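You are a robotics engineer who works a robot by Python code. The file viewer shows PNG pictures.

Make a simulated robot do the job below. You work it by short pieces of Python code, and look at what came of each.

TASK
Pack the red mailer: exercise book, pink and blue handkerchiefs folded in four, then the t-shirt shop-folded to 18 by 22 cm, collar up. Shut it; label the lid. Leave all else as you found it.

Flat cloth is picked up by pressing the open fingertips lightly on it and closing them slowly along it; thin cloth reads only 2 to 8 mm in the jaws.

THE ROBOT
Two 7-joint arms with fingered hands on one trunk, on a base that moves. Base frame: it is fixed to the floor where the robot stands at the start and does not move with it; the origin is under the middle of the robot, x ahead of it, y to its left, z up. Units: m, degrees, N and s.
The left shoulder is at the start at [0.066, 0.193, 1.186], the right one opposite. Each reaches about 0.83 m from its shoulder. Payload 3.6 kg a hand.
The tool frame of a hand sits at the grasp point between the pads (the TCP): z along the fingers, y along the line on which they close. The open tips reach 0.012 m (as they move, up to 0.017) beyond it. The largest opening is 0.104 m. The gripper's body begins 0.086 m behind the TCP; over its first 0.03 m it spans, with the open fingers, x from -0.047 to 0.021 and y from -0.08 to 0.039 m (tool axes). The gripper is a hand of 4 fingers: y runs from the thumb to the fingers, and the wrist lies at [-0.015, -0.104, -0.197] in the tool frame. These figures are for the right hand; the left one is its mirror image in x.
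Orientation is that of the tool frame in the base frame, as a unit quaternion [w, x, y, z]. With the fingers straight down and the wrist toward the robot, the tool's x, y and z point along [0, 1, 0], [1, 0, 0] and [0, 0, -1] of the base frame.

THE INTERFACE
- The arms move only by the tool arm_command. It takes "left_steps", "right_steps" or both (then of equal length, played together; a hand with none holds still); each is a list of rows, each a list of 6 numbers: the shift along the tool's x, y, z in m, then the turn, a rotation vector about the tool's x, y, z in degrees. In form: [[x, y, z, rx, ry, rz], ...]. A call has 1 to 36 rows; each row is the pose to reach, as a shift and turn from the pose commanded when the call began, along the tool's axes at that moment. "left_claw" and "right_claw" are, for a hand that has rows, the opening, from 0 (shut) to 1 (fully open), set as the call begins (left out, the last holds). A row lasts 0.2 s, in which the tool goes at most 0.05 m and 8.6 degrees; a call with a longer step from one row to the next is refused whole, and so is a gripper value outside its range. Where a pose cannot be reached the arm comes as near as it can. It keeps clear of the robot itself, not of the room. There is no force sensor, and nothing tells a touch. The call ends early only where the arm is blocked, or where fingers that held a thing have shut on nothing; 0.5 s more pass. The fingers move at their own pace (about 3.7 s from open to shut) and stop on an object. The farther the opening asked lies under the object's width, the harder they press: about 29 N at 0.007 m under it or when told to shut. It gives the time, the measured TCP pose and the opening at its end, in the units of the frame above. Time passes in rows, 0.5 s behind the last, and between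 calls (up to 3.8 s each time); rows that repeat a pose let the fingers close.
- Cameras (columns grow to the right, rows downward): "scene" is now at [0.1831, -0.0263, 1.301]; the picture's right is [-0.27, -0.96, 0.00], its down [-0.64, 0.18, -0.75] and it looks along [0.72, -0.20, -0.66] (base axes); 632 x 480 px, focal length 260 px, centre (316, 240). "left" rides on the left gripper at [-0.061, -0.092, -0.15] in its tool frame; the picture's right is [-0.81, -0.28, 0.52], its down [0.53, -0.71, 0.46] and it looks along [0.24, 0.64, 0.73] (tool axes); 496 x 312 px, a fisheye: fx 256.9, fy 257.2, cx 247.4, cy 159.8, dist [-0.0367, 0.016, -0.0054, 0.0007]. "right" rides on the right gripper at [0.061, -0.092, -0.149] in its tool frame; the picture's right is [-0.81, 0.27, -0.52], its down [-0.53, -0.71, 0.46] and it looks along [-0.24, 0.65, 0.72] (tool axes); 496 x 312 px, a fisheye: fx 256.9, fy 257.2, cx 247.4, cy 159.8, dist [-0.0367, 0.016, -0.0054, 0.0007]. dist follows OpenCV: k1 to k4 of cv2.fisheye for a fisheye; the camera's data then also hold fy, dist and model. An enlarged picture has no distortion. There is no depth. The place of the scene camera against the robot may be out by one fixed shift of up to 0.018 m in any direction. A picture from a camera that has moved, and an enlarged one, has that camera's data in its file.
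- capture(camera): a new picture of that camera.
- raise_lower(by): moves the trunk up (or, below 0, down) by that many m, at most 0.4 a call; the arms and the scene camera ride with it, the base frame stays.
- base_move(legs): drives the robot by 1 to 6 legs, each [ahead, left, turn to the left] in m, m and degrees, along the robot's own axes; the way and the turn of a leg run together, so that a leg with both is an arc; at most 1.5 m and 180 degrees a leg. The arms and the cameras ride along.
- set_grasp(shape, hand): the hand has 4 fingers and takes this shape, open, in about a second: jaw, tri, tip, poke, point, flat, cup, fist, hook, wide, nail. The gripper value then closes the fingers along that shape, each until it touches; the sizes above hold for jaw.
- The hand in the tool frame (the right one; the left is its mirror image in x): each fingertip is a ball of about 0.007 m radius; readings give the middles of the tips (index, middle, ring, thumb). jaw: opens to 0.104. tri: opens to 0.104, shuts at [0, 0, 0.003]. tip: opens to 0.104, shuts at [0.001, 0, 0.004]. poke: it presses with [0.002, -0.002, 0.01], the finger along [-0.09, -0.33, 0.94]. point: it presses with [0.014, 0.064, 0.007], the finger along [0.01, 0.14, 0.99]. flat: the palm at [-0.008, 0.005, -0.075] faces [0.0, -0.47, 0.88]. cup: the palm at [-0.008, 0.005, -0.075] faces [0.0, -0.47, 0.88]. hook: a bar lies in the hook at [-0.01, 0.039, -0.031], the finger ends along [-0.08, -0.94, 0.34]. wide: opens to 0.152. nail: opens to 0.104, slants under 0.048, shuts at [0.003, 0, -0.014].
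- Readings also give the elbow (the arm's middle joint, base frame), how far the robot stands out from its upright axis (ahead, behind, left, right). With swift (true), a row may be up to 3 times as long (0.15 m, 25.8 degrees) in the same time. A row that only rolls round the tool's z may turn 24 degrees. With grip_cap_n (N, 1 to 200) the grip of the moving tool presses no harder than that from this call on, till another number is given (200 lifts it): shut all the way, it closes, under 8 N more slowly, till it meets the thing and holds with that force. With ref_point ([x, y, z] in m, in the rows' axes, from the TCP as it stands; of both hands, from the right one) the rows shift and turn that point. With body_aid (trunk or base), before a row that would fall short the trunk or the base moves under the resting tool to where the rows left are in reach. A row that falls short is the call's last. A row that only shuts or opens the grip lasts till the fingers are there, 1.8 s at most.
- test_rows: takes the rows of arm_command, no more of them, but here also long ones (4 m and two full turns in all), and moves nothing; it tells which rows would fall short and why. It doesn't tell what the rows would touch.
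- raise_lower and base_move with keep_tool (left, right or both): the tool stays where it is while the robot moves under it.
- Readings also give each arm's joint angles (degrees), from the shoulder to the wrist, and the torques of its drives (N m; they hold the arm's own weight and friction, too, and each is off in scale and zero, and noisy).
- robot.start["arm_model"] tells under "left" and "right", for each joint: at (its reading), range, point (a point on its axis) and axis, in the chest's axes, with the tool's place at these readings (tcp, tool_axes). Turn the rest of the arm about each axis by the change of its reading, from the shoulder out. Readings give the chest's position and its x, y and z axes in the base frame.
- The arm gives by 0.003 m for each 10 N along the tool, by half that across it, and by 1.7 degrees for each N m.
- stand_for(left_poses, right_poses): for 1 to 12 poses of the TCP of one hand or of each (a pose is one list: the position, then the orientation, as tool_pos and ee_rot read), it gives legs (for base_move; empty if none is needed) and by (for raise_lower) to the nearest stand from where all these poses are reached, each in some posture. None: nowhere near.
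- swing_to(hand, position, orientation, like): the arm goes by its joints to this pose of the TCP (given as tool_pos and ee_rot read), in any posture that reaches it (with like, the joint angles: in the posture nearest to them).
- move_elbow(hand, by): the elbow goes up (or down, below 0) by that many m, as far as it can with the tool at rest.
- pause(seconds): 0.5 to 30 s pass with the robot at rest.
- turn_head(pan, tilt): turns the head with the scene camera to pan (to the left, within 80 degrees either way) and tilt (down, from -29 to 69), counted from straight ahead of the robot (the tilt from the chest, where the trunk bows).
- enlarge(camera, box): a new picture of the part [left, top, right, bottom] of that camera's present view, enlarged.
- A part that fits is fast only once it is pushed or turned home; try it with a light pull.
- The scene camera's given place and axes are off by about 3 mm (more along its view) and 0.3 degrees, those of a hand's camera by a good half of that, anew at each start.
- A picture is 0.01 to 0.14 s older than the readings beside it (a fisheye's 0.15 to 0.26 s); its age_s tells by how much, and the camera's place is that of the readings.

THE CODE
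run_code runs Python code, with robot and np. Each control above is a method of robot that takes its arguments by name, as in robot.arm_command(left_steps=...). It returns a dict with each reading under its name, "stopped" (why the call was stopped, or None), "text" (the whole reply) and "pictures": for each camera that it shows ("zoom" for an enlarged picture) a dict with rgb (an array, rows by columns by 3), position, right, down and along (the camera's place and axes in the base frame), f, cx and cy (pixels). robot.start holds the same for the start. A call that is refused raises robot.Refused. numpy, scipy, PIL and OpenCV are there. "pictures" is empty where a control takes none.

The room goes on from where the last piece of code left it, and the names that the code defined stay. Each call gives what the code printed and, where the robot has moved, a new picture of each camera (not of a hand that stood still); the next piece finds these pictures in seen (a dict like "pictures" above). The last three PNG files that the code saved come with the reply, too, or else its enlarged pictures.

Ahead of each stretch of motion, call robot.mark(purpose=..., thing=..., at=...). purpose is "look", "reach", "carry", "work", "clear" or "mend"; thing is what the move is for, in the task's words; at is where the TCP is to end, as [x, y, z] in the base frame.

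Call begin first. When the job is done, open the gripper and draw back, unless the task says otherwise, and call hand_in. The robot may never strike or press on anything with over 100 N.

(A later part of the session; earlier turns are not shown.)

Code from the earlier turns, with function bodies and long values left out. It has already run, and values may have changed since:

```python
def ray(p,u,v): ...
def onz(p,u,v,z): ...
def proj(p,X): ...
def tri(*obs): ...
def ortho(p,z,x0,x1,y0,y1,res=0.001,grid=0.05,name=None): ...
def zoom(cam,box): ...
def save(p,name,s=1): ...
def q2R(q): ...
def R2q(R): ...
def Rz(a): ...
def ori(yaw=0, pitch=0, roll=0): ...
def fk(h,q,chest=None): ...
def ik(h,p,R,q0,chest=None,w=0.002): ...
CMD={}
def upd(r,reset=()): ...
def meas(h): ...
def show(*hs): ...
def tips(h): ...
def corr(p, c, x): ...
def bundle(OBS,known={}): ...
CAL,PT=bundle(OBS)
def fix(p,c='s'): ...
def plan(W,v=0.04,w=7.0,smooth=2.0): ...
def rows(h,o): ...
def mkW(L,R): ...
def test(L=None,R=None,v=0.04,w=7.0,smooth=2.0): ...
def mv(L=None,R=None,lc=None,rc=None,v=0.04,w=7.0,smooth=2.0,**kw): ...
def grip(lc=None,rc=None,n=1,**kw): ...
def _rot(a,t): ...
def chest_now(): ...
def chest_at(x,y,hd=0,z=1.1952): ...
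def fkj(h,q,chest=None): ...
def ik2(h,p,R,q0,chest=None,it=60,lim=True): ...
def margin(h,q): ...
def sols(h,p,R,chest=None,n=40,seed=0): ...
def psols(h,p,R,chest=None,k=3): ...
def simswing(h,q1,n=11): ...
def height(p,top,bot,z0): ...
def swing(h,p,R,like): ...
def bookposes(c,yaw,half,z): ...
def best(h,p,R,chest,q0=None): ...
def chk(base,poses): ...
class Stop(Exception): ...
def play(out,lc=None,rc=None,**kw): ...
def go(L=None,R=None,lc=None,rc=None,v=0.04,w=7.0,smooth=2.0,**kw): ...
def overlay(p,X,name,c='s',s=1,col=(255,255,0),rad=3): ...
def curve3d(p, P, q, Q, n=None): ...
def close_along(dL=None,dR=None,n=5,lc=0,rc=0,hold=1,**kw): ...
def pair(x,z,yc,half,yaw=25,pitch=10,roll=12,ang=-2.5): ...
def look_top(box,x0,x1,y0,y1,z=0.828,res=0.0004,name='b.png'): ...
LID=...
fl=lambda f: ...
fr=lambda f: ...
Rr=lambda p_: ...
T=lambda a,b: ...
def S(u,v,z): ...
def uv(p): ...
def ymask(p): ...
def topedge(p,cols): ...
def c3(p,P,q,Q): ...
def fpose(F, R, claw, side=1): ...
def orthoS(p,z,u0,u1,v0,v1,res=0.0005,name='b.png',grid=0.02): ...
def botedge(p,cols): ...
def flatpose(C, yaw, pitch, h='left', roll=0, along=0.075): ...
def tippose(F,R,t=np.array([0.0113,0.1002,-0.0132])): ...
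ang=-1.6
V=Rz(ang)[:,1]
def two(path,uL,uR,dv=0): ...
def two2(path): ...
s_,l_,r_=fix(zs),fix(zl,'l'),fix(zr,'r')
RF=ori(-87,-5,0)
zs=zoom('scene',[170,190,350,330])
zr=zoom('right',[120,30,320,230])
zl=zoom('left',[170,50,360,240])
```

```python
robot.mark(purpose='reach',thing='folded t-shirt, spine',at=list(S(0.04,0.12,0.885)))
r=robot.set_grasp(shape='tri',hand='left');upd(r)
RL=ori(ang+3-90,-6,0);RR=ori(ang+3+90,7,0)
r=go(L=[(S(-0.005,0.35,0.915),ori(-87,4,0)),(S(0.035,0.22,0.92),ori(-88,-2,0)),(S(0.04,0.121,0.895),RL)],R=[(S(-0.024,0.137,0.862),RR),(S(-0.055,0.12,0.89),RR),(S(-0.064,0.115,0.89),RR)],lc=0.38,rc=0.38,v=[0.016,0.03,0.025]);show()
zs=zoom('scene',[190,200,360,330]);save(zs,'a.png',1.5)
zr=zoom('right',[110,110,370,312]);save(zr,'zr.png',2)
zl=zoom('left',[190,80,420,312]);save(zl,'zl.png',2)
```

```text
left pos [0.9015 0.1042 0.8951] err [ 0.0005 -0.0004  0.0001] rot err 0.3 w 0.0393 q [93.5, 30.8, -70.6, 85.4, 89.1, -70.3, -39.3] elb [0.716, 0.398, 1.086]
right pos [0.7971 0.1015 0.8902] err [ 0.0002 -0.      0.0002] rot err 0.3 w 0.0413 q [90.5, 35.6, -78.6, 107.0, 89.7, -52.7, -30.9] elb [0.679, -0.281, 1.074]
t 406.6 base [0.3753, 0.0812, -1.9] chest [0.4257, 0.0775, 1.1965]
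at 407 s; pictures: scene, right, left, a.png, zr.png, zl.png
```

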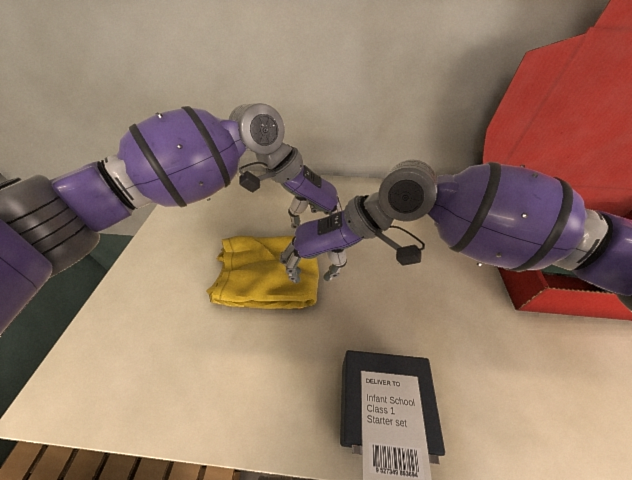

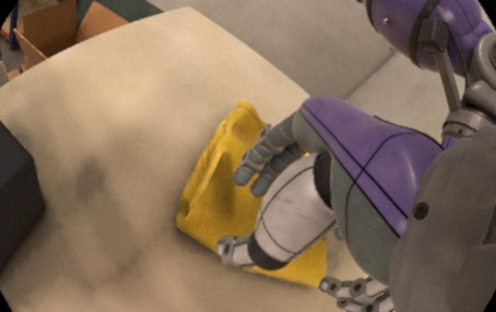

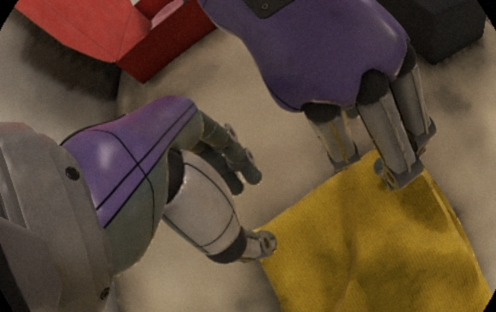

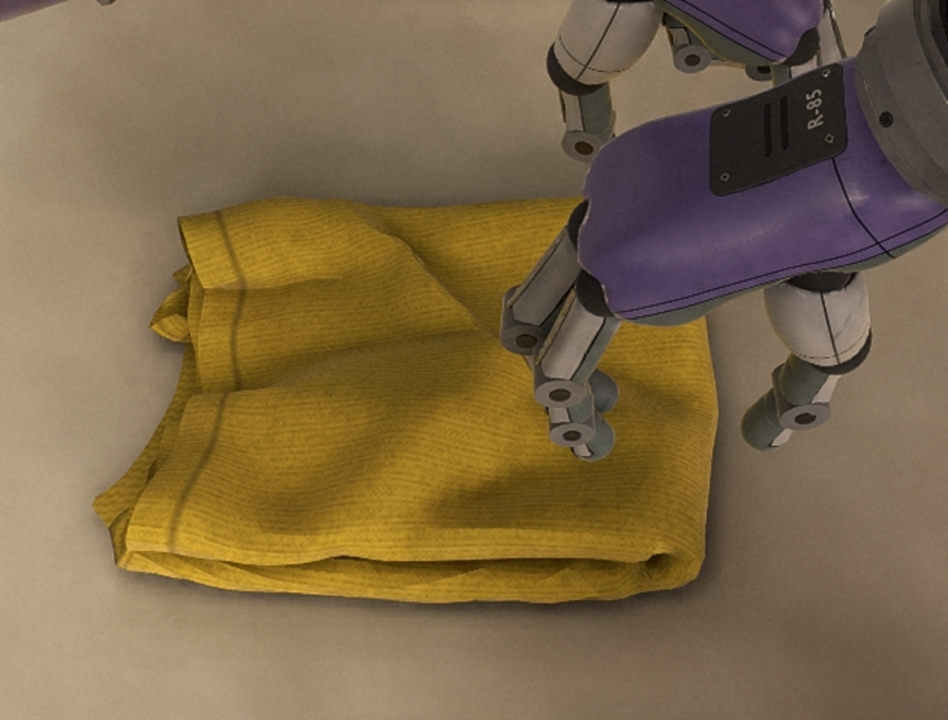

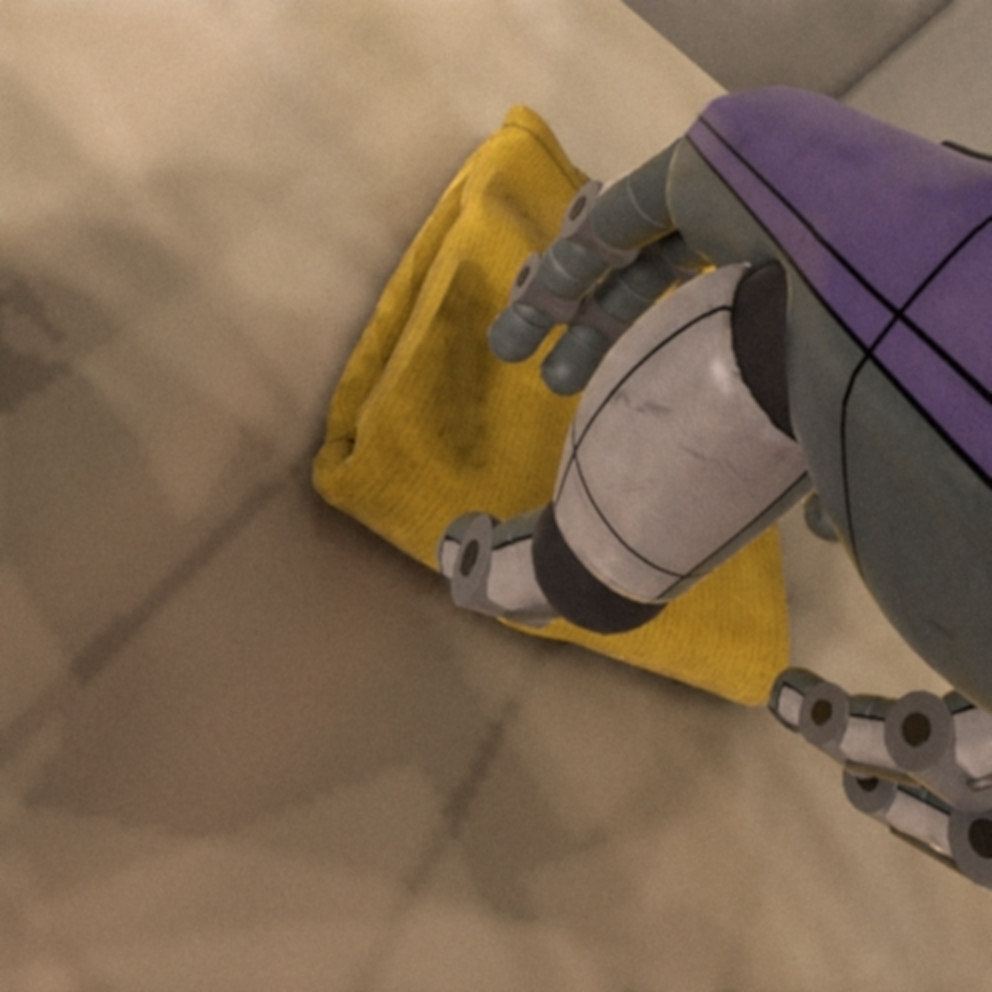

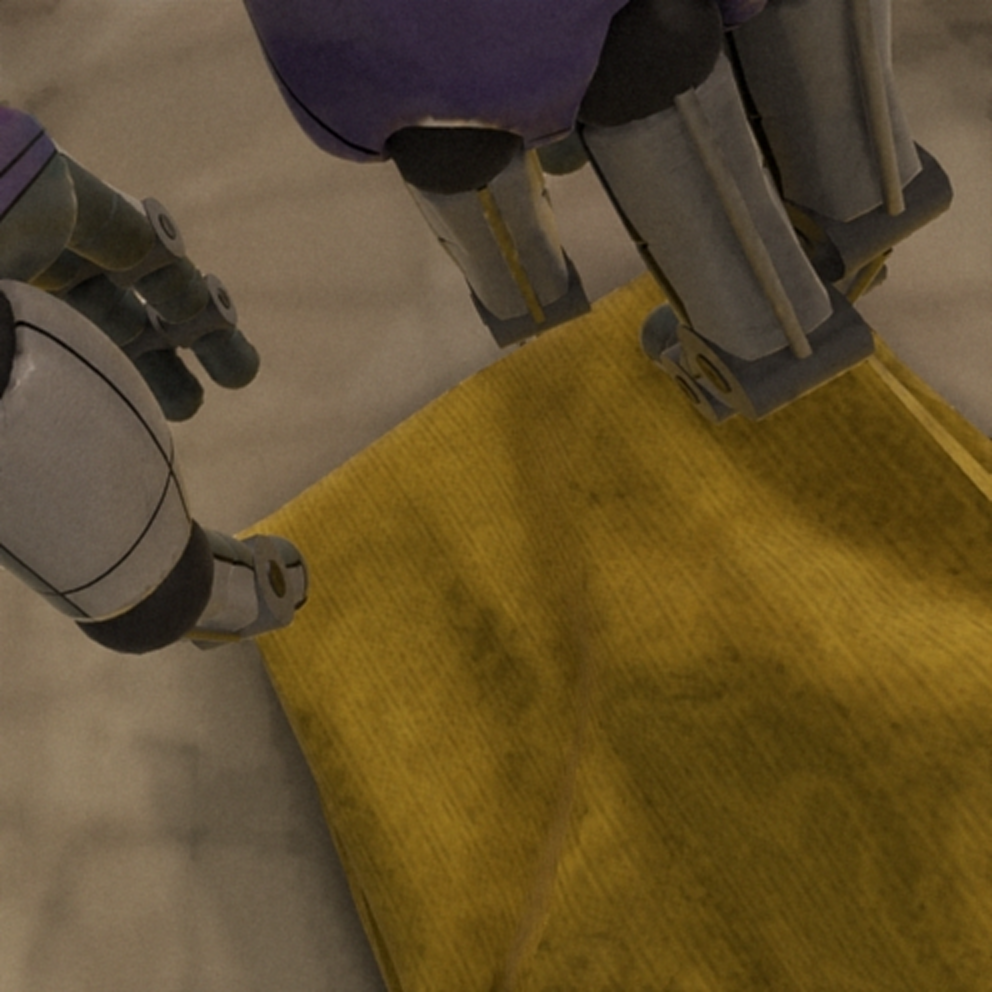

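```python
s_,l_,r_=fix(zs),fix(zl,'l'),fix(zr,'r')
print('scene',[uv(onz(s_,a/1.5,b/1.5,0.833)).round(3) for a,b in[(700,575),(708,500),(718,410),(706,325)]])
print('right',[uv(onz(r_,a/2,b/2,0.831)).round(3) for a,b in[(320,495),(430,570),(500,622),(600,655),(680,682),(750,706),(790,660),(780,530)]])
print('left',[uv(onz(l_,a/2,b/2,0.84)).round(3) for a,b in[(235,535),(330,475),(420,412),(500,360),(645,275)]],[uv(onz(l_,a/2,b/2,0.83)).round(3) for a,b in[(260,650),(320,800),(392,990)]])
print('hps',uv(onz(s_,93/1.5,505/1.5,0.824)),'near edge',[uv(onz(s_,a/1.5,b/1.5,0.828)).round(3) for a,b in[(118,567),(300,595),(430,602),(600,597),(680,587)]])
```

```text
scene [array([-0.09 ,  0.107]), array([-0.061,  0.106]), array([-0.023,  0.105]), array([0.016, 0.112])]
right [array([-0.09 ,  0.106]), array([-0.052,  0.104]), array([-0.027,  0.101]), array([0.009, 0.108]), array([0.04 , 0.114]), array([0.07 , 0.119]), array([0.088, 0.143]), array([0.083, 0.194])]
left [array([0.068, 0.117]), array([0.033, 0.114]), array([0.002, 0.109]), array([-0.023,  0.107]), array([-0.066,  0.104])] [array([0.075, 0.147]), array([0.072, 0.187]), array([0.069, 0.227])]
hps [-0.0733  0.3294] near edge [array([-0.099,  0.31 ]), array([-0.105,  0.244]), array([-0.104,  0.199]), array([-0.098,  0.141]), array([-0.092,  0.114])]
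at 407 s; pictures: none, as the robot has not moved
```

```python
robot.mark(purpose='reach',thing='folded t-shirt, spine',at=list(S(0.039,0.126,0.837)))
RL=ori(ang+4-90,-5,0);RR=ori(ang+1+90,7,0)
r=go(L=[(S(0.039,0.125,0.862),RL),(S(0.039,0.1255,0.8362),RL)],R=[(S(-0.063,0.117,0.86),RR),(S(-0.063,0.1175,0.8358),RR)],v=[0.016,0.008]);show()
for h in('left','right'): print(uv(tips(h)),tips(h)[:,2])
z=zoom('left',[190,110,370,290]);save(z,'zl.png',1.5)
z=zoom('right',[150,130,330,310]);save(z,'zr.png',1.5)
```

```text
left pos [0.9007 0.1087 0.8369] err [ 0.0005 -0.0005  0.0007] rot err 0.2 w 0.0394 q [88.7, 30.8, -73.1, 82.4, 87.2, -63.9, -42.7] elb [0.7059, 0.398, 1.062]
right pos [0.7987 0.1037 0.8369] err [ 0.0007 -0.0003  0.0011] rot err 0.2 w 0.0413 q [85.0, 34.3, -80.4, 102.8, 85.6, -48.1, -33.3] elb [0.67, -0.274, 1.047]
t 408.4 base [0.3754, 0.0811, -1.9] chest [0.4257, 0.0773, 1.1955]
[[0.032  0.0987]
 [0.05   0.099 ]
 [0.0645 0.1288]
 [0.0372 0.1532]] [0.8309 0.8308 0.8924 0.8368]
[[-0.0716  0.1442]
 [-0.0541  0.1448]
 [-0.0366  0.1039]
 [-0.0622  0.0895]] [0.837  0.8367 0.8914 0.8319]
at 408 s; pictures: scene, right, left, zl.png, zr.png
```

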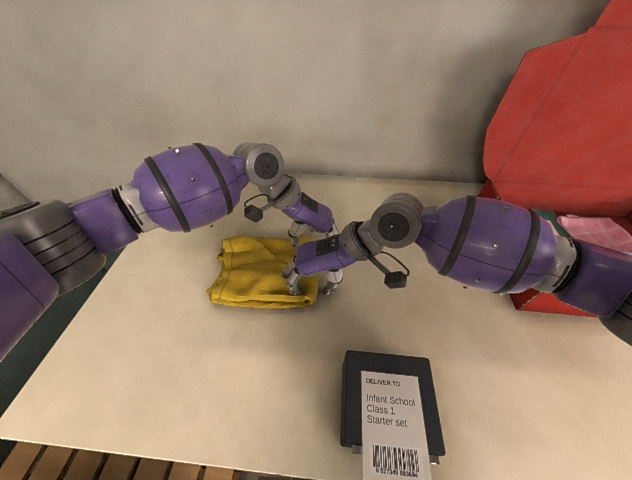

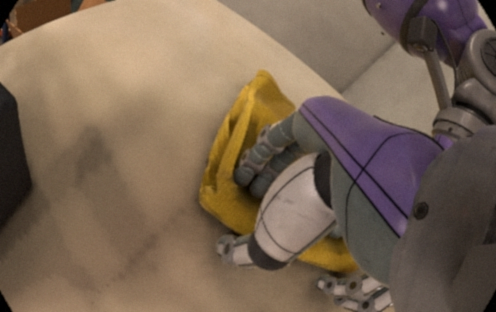

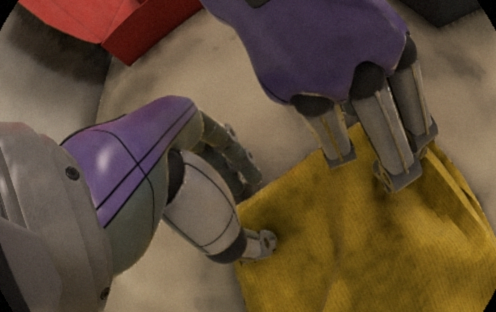

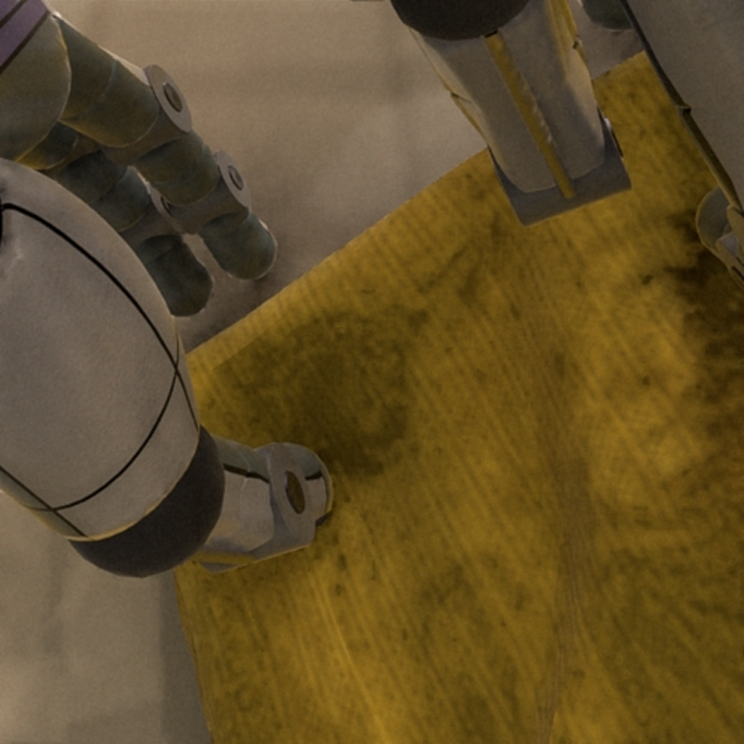

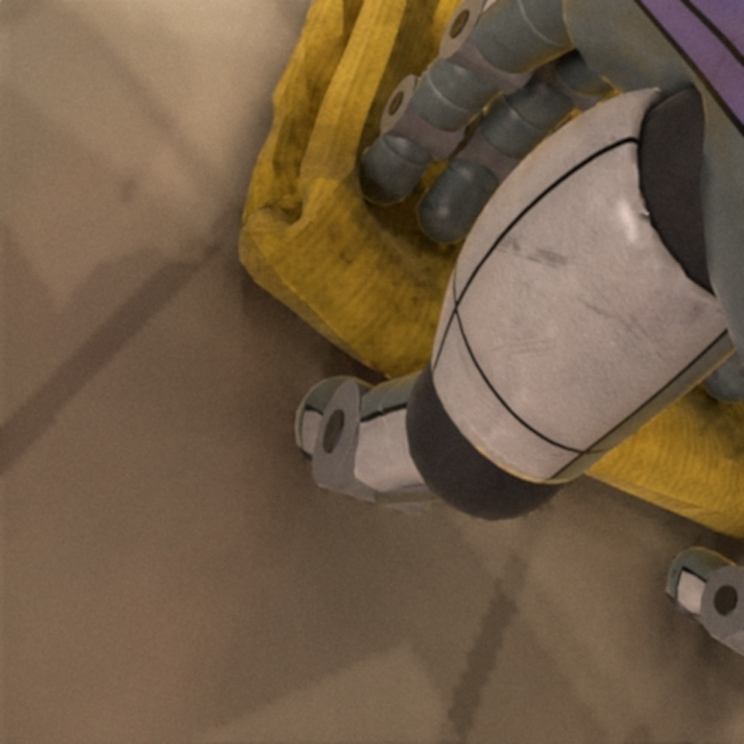

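```python
robot.mark(purpose='work',thing='folded t-shirt, spine',at=list(S(0.039,0.144,0.838)))
pL,_=CMD['left'];pR,_=CMD['right'];out={'left':[],'right':[]}
for k in range(1,11):
    s=min(1,k/8);t=min(1,k/2)
    out['left'].append((pL+V*0.018*s+[0,0,-0.001*t+0.0025*s],ori(ang+4-90,-5-3.5*t,0)))
    out['right'].append((pR+V*0.02*s+[0,0,-0.001*t+0.0025*s],ori(ang+1+90,7+3.5*t,0)))
play(out,0,0);show()
for h in('left','right'): print(uv(tips(h)),tips(h)[:,2])
z=zoom('left',[190,110,370,290]);save(z,'zl.png',1.5)
z=zoom('right',[150,130,330,310]);save(z,'zr.png',1.5)
zs=zoom('scene',[190,200,360,330]);save(zs,'a.png',1.5)
```

```text
left pos [0.9007 0.1264 0.8385] err [ 0.     -0.0008  0.0008] rot err 0.1 w 0.0 q [89.9, 31.9, -73.8, 83.1, 86.1, -66.4, -41.9] elb [0.706, 0.403, 1.067]
right pos [0.799  0.124  0.8393] err [ 0.0005 -0.      0.002 ] rot err 0.2 w 0.0 q [84.5, 32.7, -80.6, 101.8, 86.7, -44.7, -34.5] elb [0.673, -0.266, 1.042]
t 410.9 base [0.3754, 0.0811, -1.9] chest [0.4256, 0.0773, 1.1952]
[[0.0296 0.1396]
 [0.0485 0.1407]
 [0.0638 0.1429]
 [0.0378 0.1582]] [0.8341 0.8334 0.9001 0.8368]
[[-0.0727  0.1415]
 [-0.0535  0.1422]
 [-0.0383  0.1194]
 [-0.0622  0.1226]] [0.836  0.8361 0.8971 0.8329]
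at 411 s; pictures: scene, right, left, zl.png, zr.png, a.png
```

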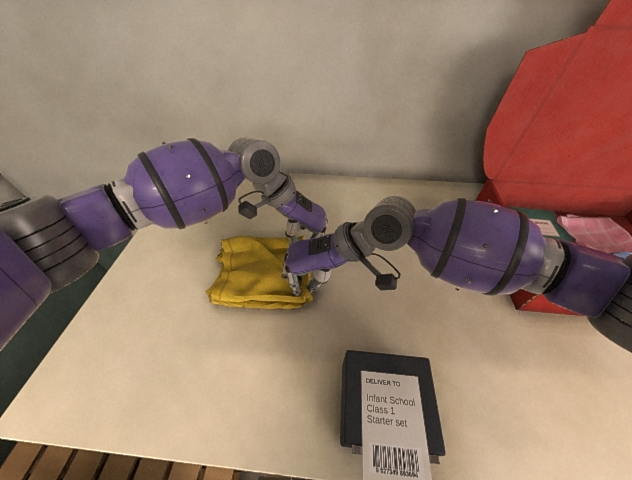

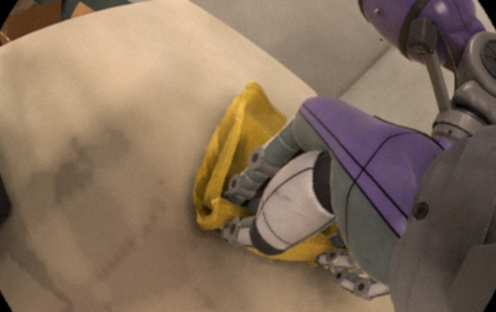

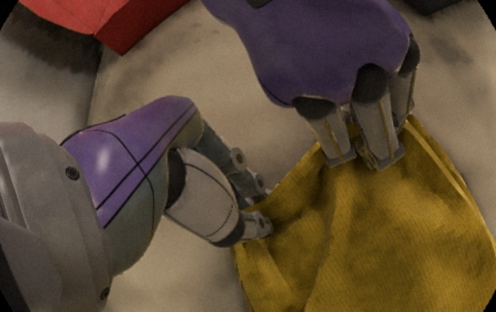

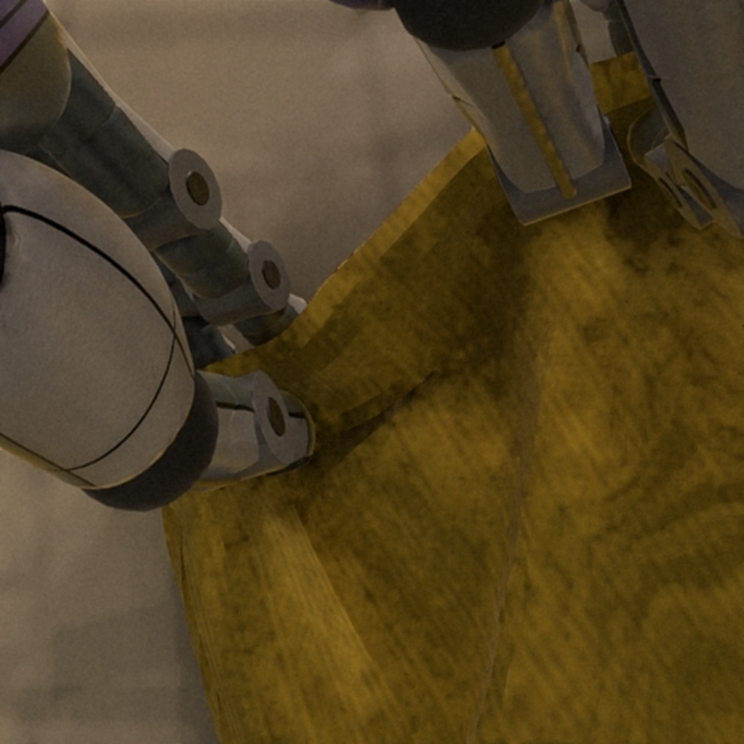

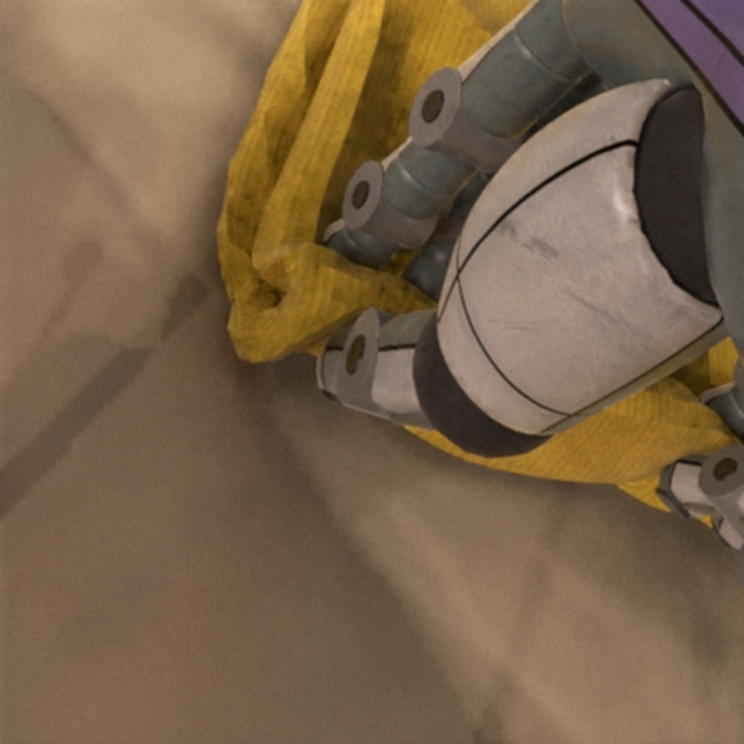

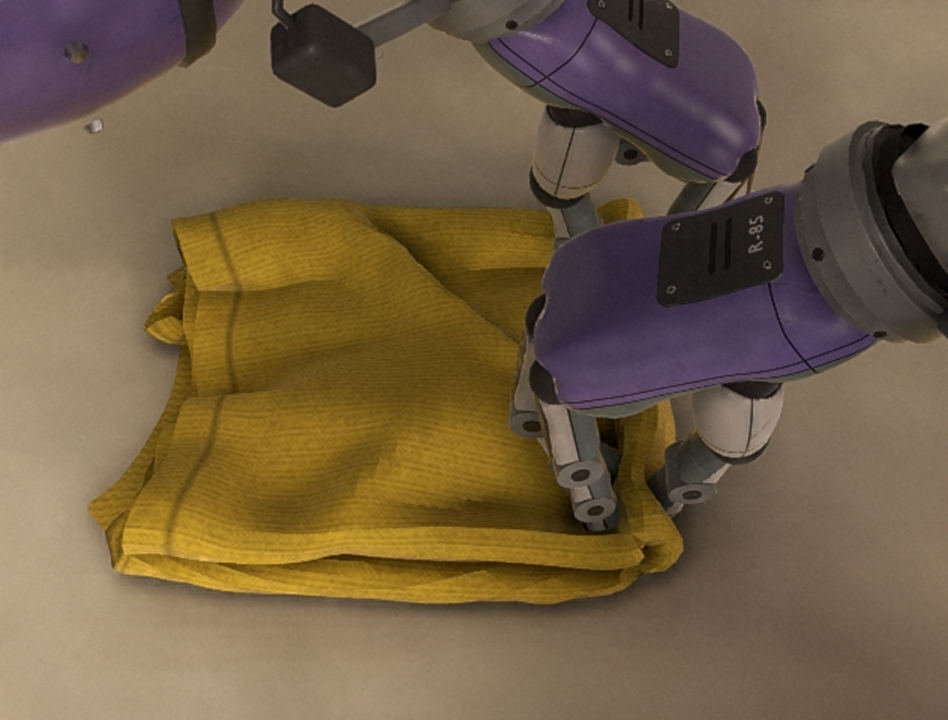

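```python
def spine(x,y,z,lam=0,yaw=-3,lean=0,half=0.051):
    c=np.array([x,y,z]);e=Rz(yaw)[:,0]
    return (c+e*half,ori(yaw-90,lam,lean)),(c-e*half,ori(yaw+90,-lam,-lean))
a,b=spine(0.89,-0.58,1.15,0,-3,10);print(a[0]+a[1]@[0.015,-0.104,-0.197],b[0]+b[1]@[-0.015,-0.104,-0.197])
for base in[(0.375,-0.48,-3),(0.36,-0.50,-3)]:
  for lean in(0,8):
    print(base,lean)
    for y,z,lam in[(-0.58,1.14,0),(-0.58,1.05,0),(-0.39,0.88,20)]:
        a,b=spine(0.89,y,z,lam,-3,lean);chk(base,[('left',*a),('right',*b)])
print(np.linalg.norm(CMD['left'][0]-CMD['right'][0]),CMD['left'][0]-CMD['right'][0]);print(PT);print(LID)
```

```text
[ 0.927  -0.4778  1.3466] [ 0.8142 -0.6802  1.3466]
(0.375, -0.48, -3) 0
   left [ 0.94 -0.58  1.14] ('m30', array([123.,   7., -68.,  54., 106., -84., -40.]))
   right [ 0.84 -0.58  1.14] ('m34', array([122.,  42., -70.,  97., 117., -81., -30.]))
   left [ 0.94 -0.58  1.05] ('m34', array([114.,  11., -72.,  62., 104., -76., -41.]))
   right [ 0.84 -0.58  1.05] ('m41', array([114.,  46., -75., 103., 111., -72., -34.]))
   left [ 0.94 -0.39  0.88] ('m44', array([ 85.,  38., -61.,  65., 120., -70., -81.]))
   right [ 0.84 -0.39  0.88] ('m27', array([102.,   4., -86.,  80.,  79., -74., -15.]))
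(0.375, -0.48, -3) 8
   left [ 0.94 -0.58  1.14] ('m35', array([122.,  12., -69.,  65., 101., -78., -37.]))
   right [ 0.84 -0.58  1.14] ('m38', array([123.,  45., -70., 104., 112., -77., -30.]))
   left [ 0.94 -0.58  1.05] ('m38', array([114.,  15., -74.,  73.,  98., -70., -37.]))
   right [ 0.84 -0.58  1.05] ('m34', array([ 97.,  43., -52., 110.,  95., -81., -30.]))
   left [ 0.94 -0.39  0.88] ('m50', array([ 76.,  40., -50.,  75., 111., -65., -79.]))
   right [ 0.84 -0.39  0.88] ('m29', array([102.,   6., -88.,  87.,  72., -72., -12.]))
(0.36, -0.5, -3) 0
   left [ 0.94 -0.58  1.14] ('m29', array([124.,   8., -69.,  50., 108., -86., -44.]))
   right [ 0.84 -0.58  1.14] ('m34', array([122.,  38., -70.,  93., 115., -81., -30.]))
   left [ 0.94 -0.58  1.05] ('m35', array([115.,  12., -73.,  59., 105., -77., -45.]))
   right [ 0.84 -0.58  1.05] ('m43', array([114.,  41., -75.,  99., 110., -72., -33.]))
   left [ 0.94 -0.39  0.88] ('m41', array([ 86.,  36., -60.,  57., 121., -74., -85.]))
   right [ 0.84 -0.39  0.88] ('m22', array([102.,  -1., -85.,  71.,  80., -74., -19.]))
(0.36, -0.5, -3) 8
   left [ 0.94 -0.58  1.14] ('m36', array([123.,  13., -69.,  63., 103., -79., -41.]))
   right [ 0.84 -0.58  1.14] ('m38', array([122.,  41., -70., 100., 110., -77., -30.]))
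   left [ 0.94 -0.58  1.05] ('m40', array([114.,  17., -74.,  70., 100., -70., -42.]))
   right [ 0.84 -0.58  1.05] ('m38', array([115.,  44., -76., 106., 104., -66., -32.]))
   left [ 0.94 -0.39  0.88] ('m46', array([ 77.,  39., -48.,  69., 112., -69., -83.]))
   right [ 0.84 -0.39  0.88] ('m24', array([102.,   1., -87.,  79.,  73., -71., -15.]))
0.10217710115285114 [0.1021 0.0031 0.0004]
{'box FL bottom': array([ 0.7763, -0.2919,  0.8227]), 'box FL top': array([ 0.7749, -0.291 ,  0.9079]), 'box BL top': array([ 1.0699, -0.3071,  0.9066]), 'box FR top': array([ 0.755 , -0.6666,  0.9075]), 'box BR top': array([ 1.0511, -0.6837,  0.9064]), 'box FR bottom': array([ 0.7556, -0.6682,  0.8221]), 'book FR top': array([ 0.7895, -0.2389,  0.8293]), 'book BR top': array([ 0.9898, -0.2311,  0.8279]), 'book BL top': array([ 0.9818, -0.0843,  0.8309]), 'book FL top': array([ 0.7841, -0.0909,  0.8292]), 'book FR bot': array([ 0.7883, -0.2382,  0.8218]), 'label BR': array([ 0.635 , -0.0518,  0.8972]), 'label FR': array([ 0.5216, -0.0452,  0.8959]), 'label BL': array([0.6401, 0.024 , 0.8972]), 'label FL': array([0.5256, 0.0304, 0.8968]), 'hem far': array([ 1.0102, -0.0254,  0.826 ])}
{'TL': (array([ 1.06  , -0.3184,  1.1967]), [0.0004, 0.0004]), 'TR': (array([ 1.0321, -0.6587,  1.2011]), [0.0025, 0.0025]), 'flapR': (array([ 1.0375, -0.7383,  1.1644]), [0.0012, 0.0012]), 'flapL': (array([ 1.067 , -0.2459,  1.165 ]), [0.0012, 0.0012])}
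at 411 s; pictures: none, as the robot has not moved
```

```python
def spath(P):
    Q=[spine(*p) for p in P];return dict(L=[q[0] for q in Q],R=[q[1] for q in Q])
robot.mark(purpose='carry',thing='folded t-shirt',at=[0.935,-0.02,1.14])
r=go(**spath([(0.85,0.127,0.87,-10,1.7,0),(0.852,0.135,0.92,-8,1.2,1),(0.857,0.135,0.97,-5,0.5,2)]),v=[0.012,0.018,0.022]);show()
zs=zoom('scene',[170,150,400,330]);save(zs,'a.png',1.5)
```

```text
left pos [0.9081 0.135  0.97  ] err [ 0.0001 -0.0004  0.    ] rot err 0.3 w 0.0 q [100.0, 35.7, -67.0, 89.0, 94.7, -76.4, -39.6] elb [0.715, 0.422, 1.12]
right pos [0.8065 0.1342 0.9708] err [ 0.0005 -0.0004  0.0008] rot err 0.3 w 0.0 q [101.0, 29.7, -76.2, 108.1, 89.9, -59.0, -19.2] elb [0.711, -0.253, 1.116]
t 413.4 base [0.3754, 0.0812, -1.9] chest [0.4261, 0.0775, 1.1952]
at 414 s; pictures: scene, right, left, a.png
```

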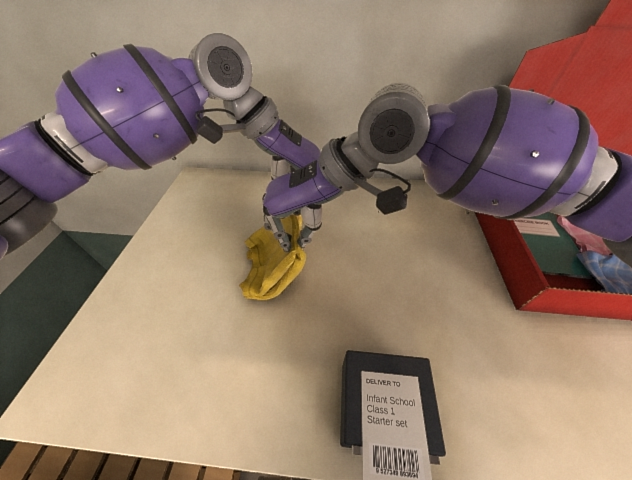

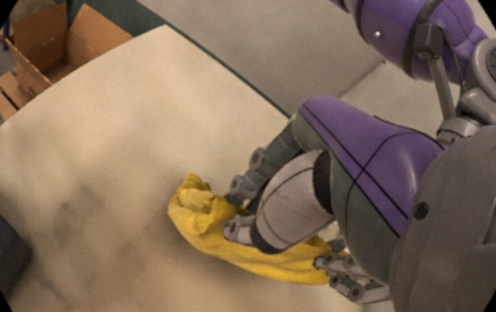

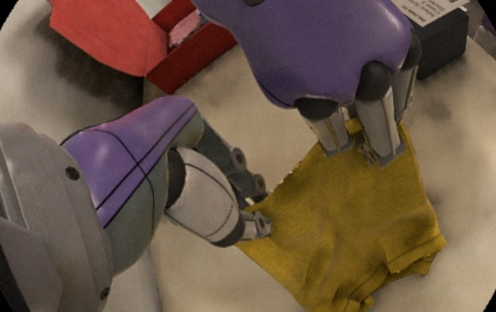

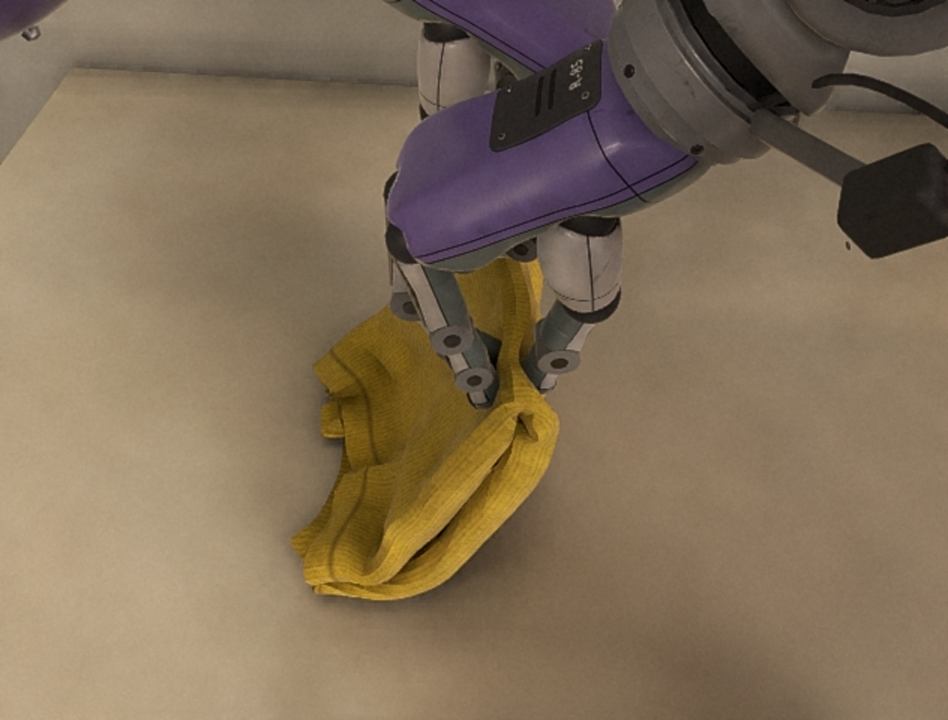

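```python
r=go(**spath([(0.863,0.128,1.035,-2,-0.3,3),(0.873,0.075,1.10,0,-1.3,4),(0.885,-0.015,1.145,0,-2.2,5)]),v=[0.018,0.022,0.022],smooth=2.5);show()
zs=zoom('scene',[230,100,480,400]);save(zs,'a.png',1.3)
```

```text
left pos [ 0.9361 -0.0174  1.1449] err [ 0.0001 -0.0004 -0.0001] rot err 0.2 w 0.0 q [120.7, 8.6, -63.5, 62.3, 98.9, -83.1, -36.6] elb [0.76, 0.282, 1.222]
right pos [ 0.8348 -0.0135  1.1449] err [ 0.0008 -0.0005 -0.0001] rot err 0.3 w 0.0 q [118.4, 44.1, -62.9, 102.6, 111.5, -82.5, -27.7] elb [0.675, -0.321, 1.207]
t 417.2 base [0.3754, 0.0812, -1.9] chest [0.4261, 0.0773, 1.1952]
at 417 s; pictures: scene, right, left, a.png
```

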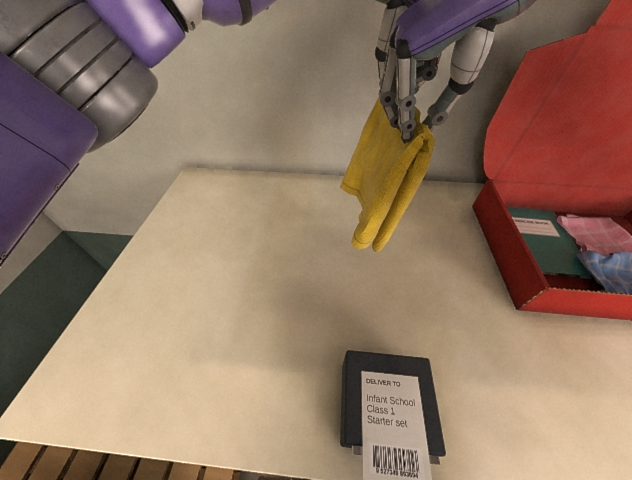

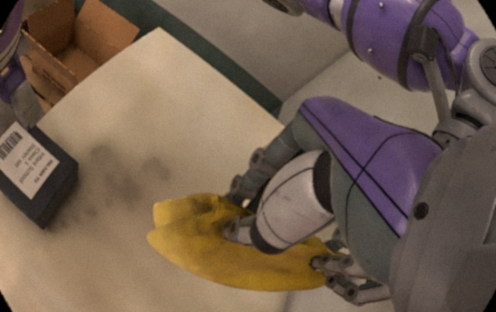

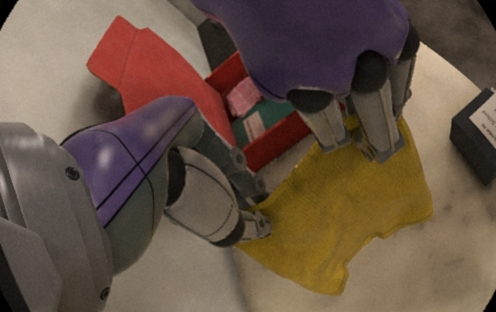

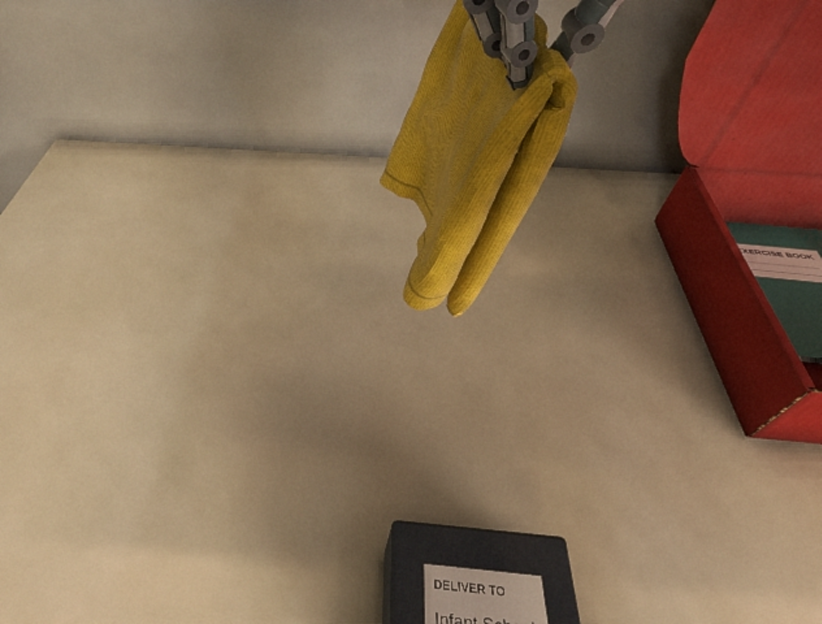

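```python
zbox2=zoom('scene',[470,170,632,320])
robot.mark(purpose='carry',thing='folded t-shirt',at=[0.93,-0.58,1.145])
r=robot.base_move(legs=[[0.012,-0.565,0]]);upd(r,('left','right'));show()
```

```text
STOPPED: stopped in leg 1: the robot was blocked (the scanner: something stands in the base's way); the commanded pose is now the measured one
left pos [ 0.9301 -0.5434  1.1445] err [0. 0. 0.] rot err 0.0 w 0.0 q [120.6, 8.7, -63.5, 62.4, 98.9, -83.1, -36.6] elb [0.757, -0.243, 1.221]
right pos [ 0.8287 -0.5388  1.1449] err [0. 0. 0.] rot err 0.0 w 0.0 q [118.2, 44.3, -62.7, 102.9, 111.3, -82.2, -27.8] elb [0.665, -0.846, 1.206]
t 427.4 base [0.3752, -0.4413, -2.3] chest [0.4208, -0.4445, 1.1952]
at 427 s; pictures: scene, right, left, 595_zoom.png
```

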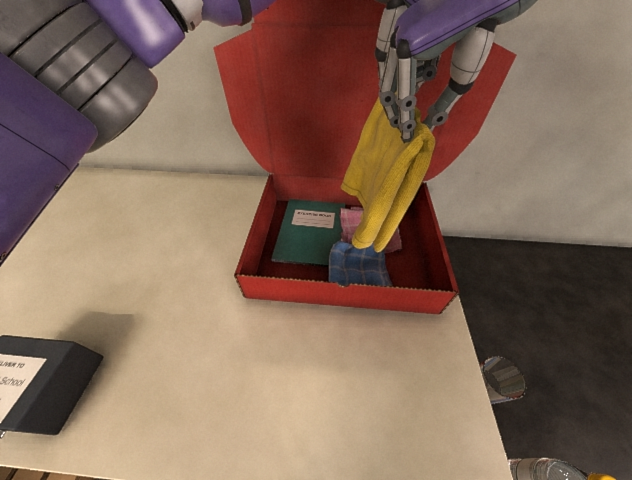

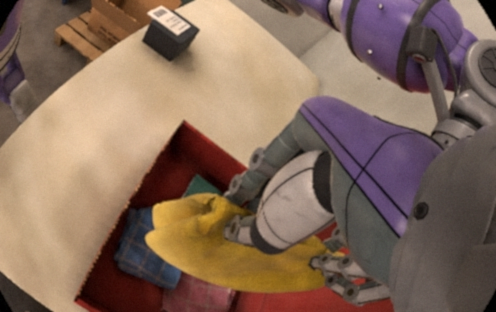

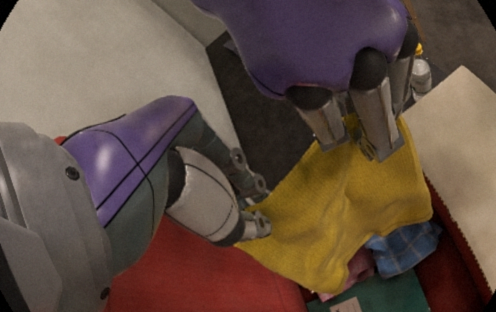

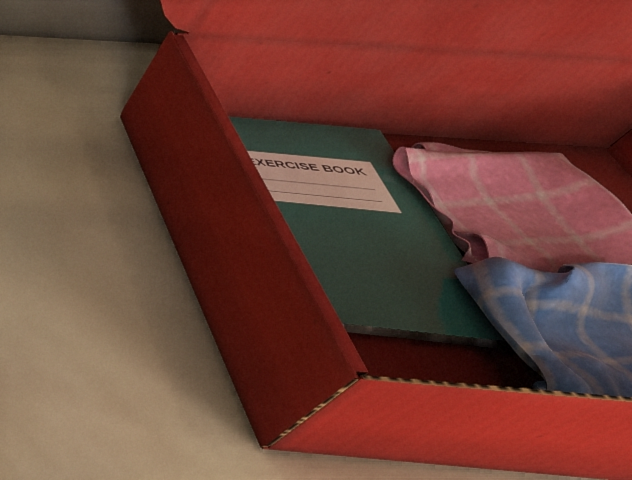

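```python
zs=zoom('scene',[190,100,480,360]);save(zs,'a.png',1.8)
zl=zoom('left',[220,100,496,312]);save(zl,'zl.png',1.8)
zr=zoom('right',[40,60,340,312]);save(zr,'zr.png',1.8)
r=robot.pause(seconds=0.5) if False else None
```

```text
at 427 s; pictures: a.png, zl.png, zr.png
```

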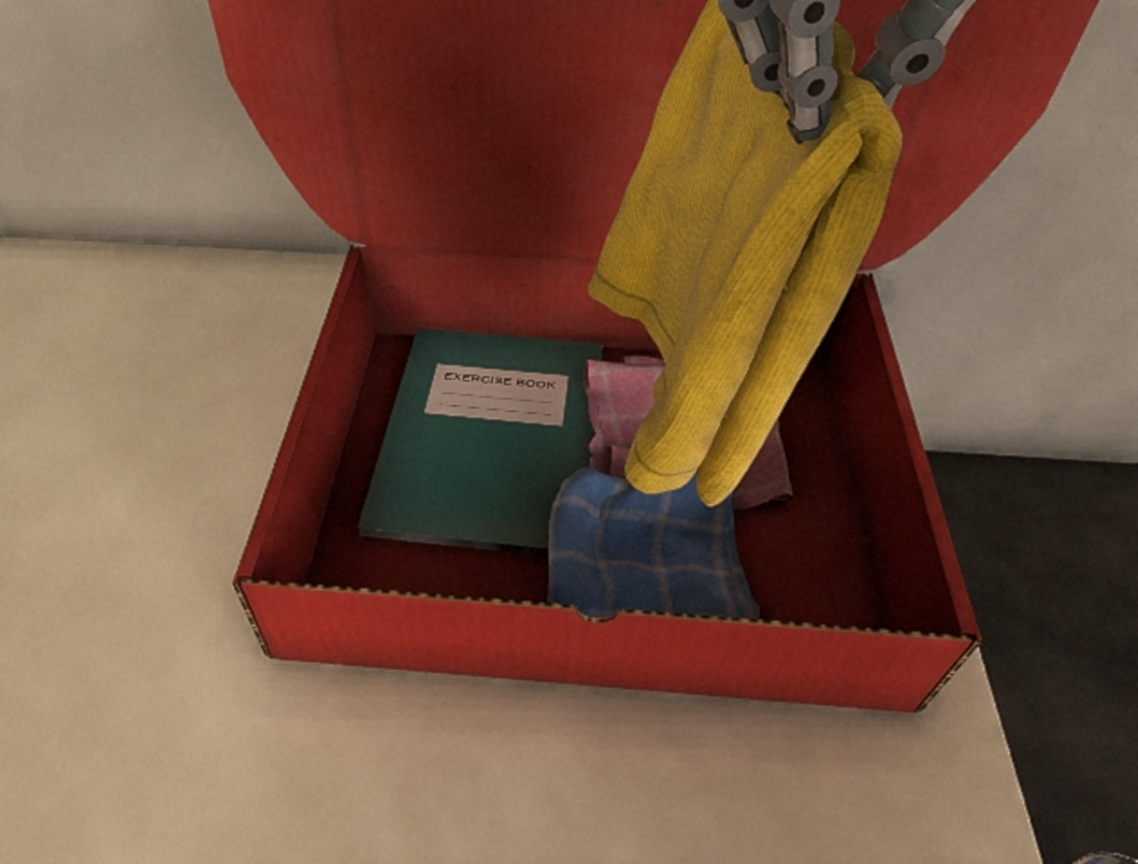

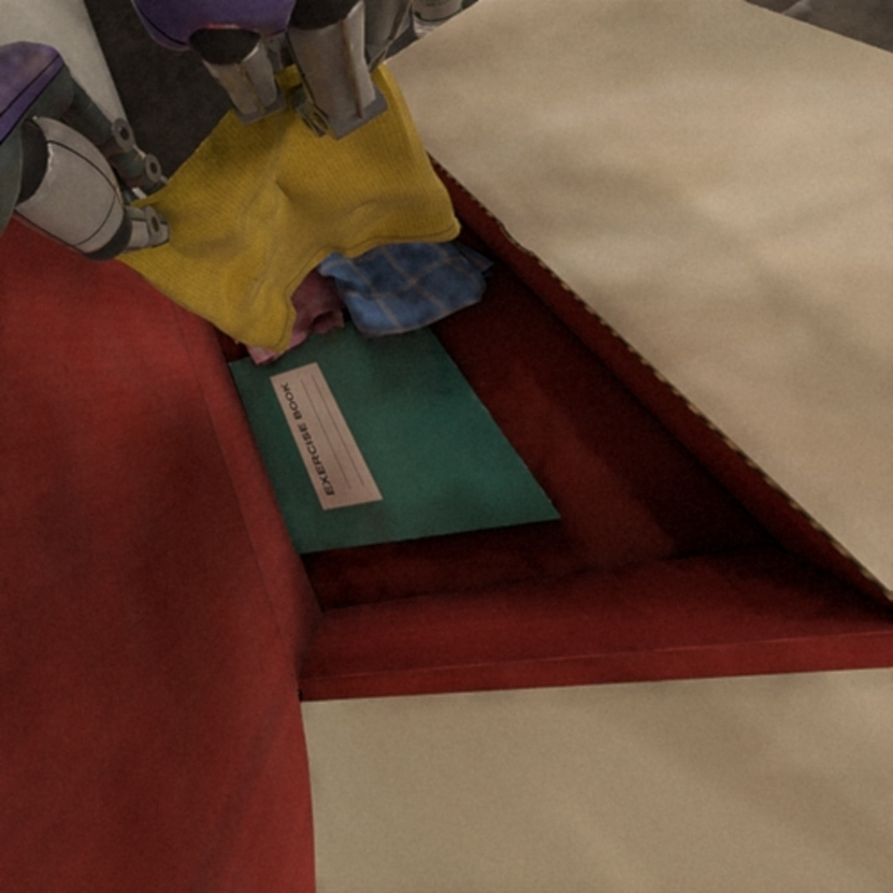

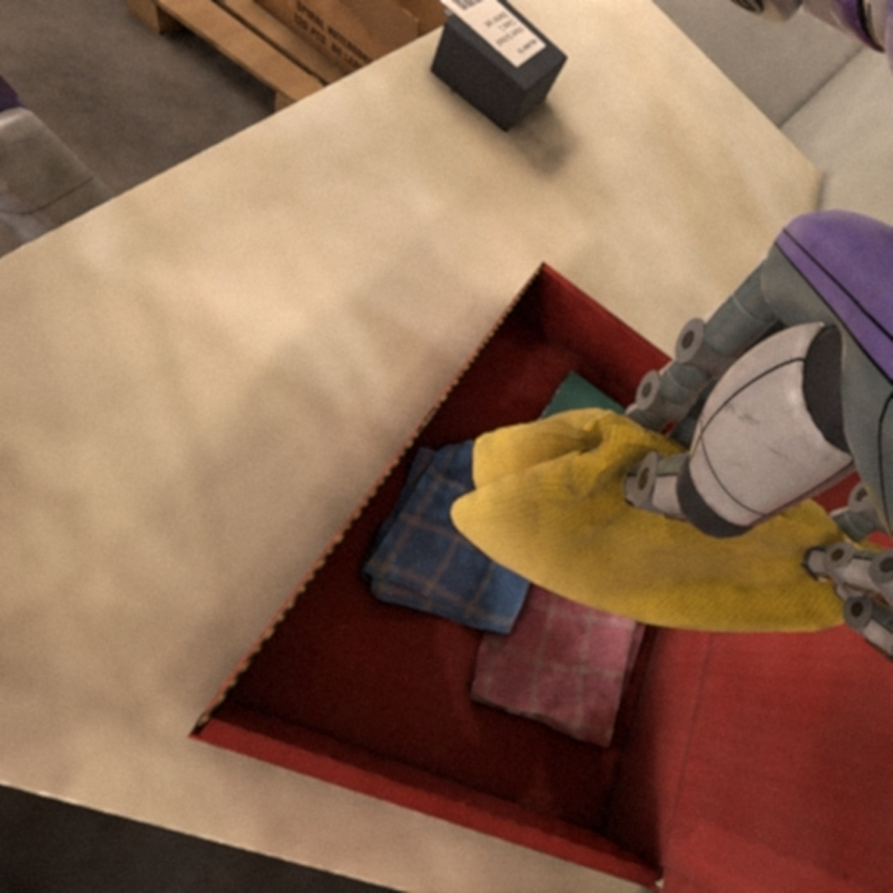

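```python
s_,l_,r_=fix(zs),fix(zl,'l'),fix(zr,'r');k=1.8
for nm,obs in dict(hemFar=[(s_,589/k,291/k),(l_,283/k,352/k)],hemNear=[(s_,632/k,482/k),(l_,459/k,228/k),(r_,476/k,440/k)],collarNear=[(s_,712/k,504/k),(r_,452/k,510/k)],
   blueBL=[(s_,583/k,470/k),(l_,368/k,334/k)],pinkBL=[(s_,587/k,362/k),(l_,255/k,362/k)],pinkFR=[(s_,792/k,495/k),(r_,473/k,695/k)],bookFL=[(s_,360/k,529/k),(l_,561/k,518/k),(r_,572/k,372/k)],boxFL=[(s_,234/k,582/k),(r_,543/k,262/k)],boxFR=[(s_,980/k,641/k),(r_,191/k,736/k)]).items():
    X,e=tri(*obs);print(nm,X,e)
for nm,px in dict(blueFR=(363,572),blueFL=(420,447),blueBR=(512,633),pinkBR=(608,745),floorFront=(300,650)).items(): print(nm,onz(r_,px[0]/k,px[1]/k,0.835))
print(onz(l_,495/k,265/k,0.835),onz(l_,480/k,300/k,0.835))
```

```text
hemFar [ 0.9517 -0.4759  0.9633] [0.0008, 0.0008]
hemNear [ 0.8003 -0.4947  0.9636] [0.0051, 0.0004, 0.0054]
collarNear [ 0.8092 -0.536   0.9409] [0.0016, 0.0016]
blueBL [ 0.9012 -0.4736  0.8576] [0.0039, 0.0039]
pinkBL [ 1.0179 -0.4874  0.8451] [0.0031, 0.0031]
pinkFR [ 0.9041 -0.6195  0.8333] [0.0002, 0.0002]
bookFL [ 0.8687 -0.3334  0.8312] [0.0007, 0.0009, 0.0009]
boxFL [ 0.7788 -0.2893  0.9042] [0.0006, 0.0006]
boxFR [ 0.7561 -0.6678  0.9053] [0.0008, 0.0008]
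blueFR [ 0.7907 -0.5728  0.835 ]
blueFL [ 0.7778 -0.4761  0.835 ]
blueBR [ 0.914  -0.5749  0.835 ]
pinkBR [ 1.0271 -0.6232  0.835 ]
floorFront [ 0.7822 -0.6253  0.835 ]
[ 0.7786 -0.4758  0.835 ] [ 0.8078 -0.4586  0.835 ]
at 427 s; pictures: none, as the robot has not moved
```

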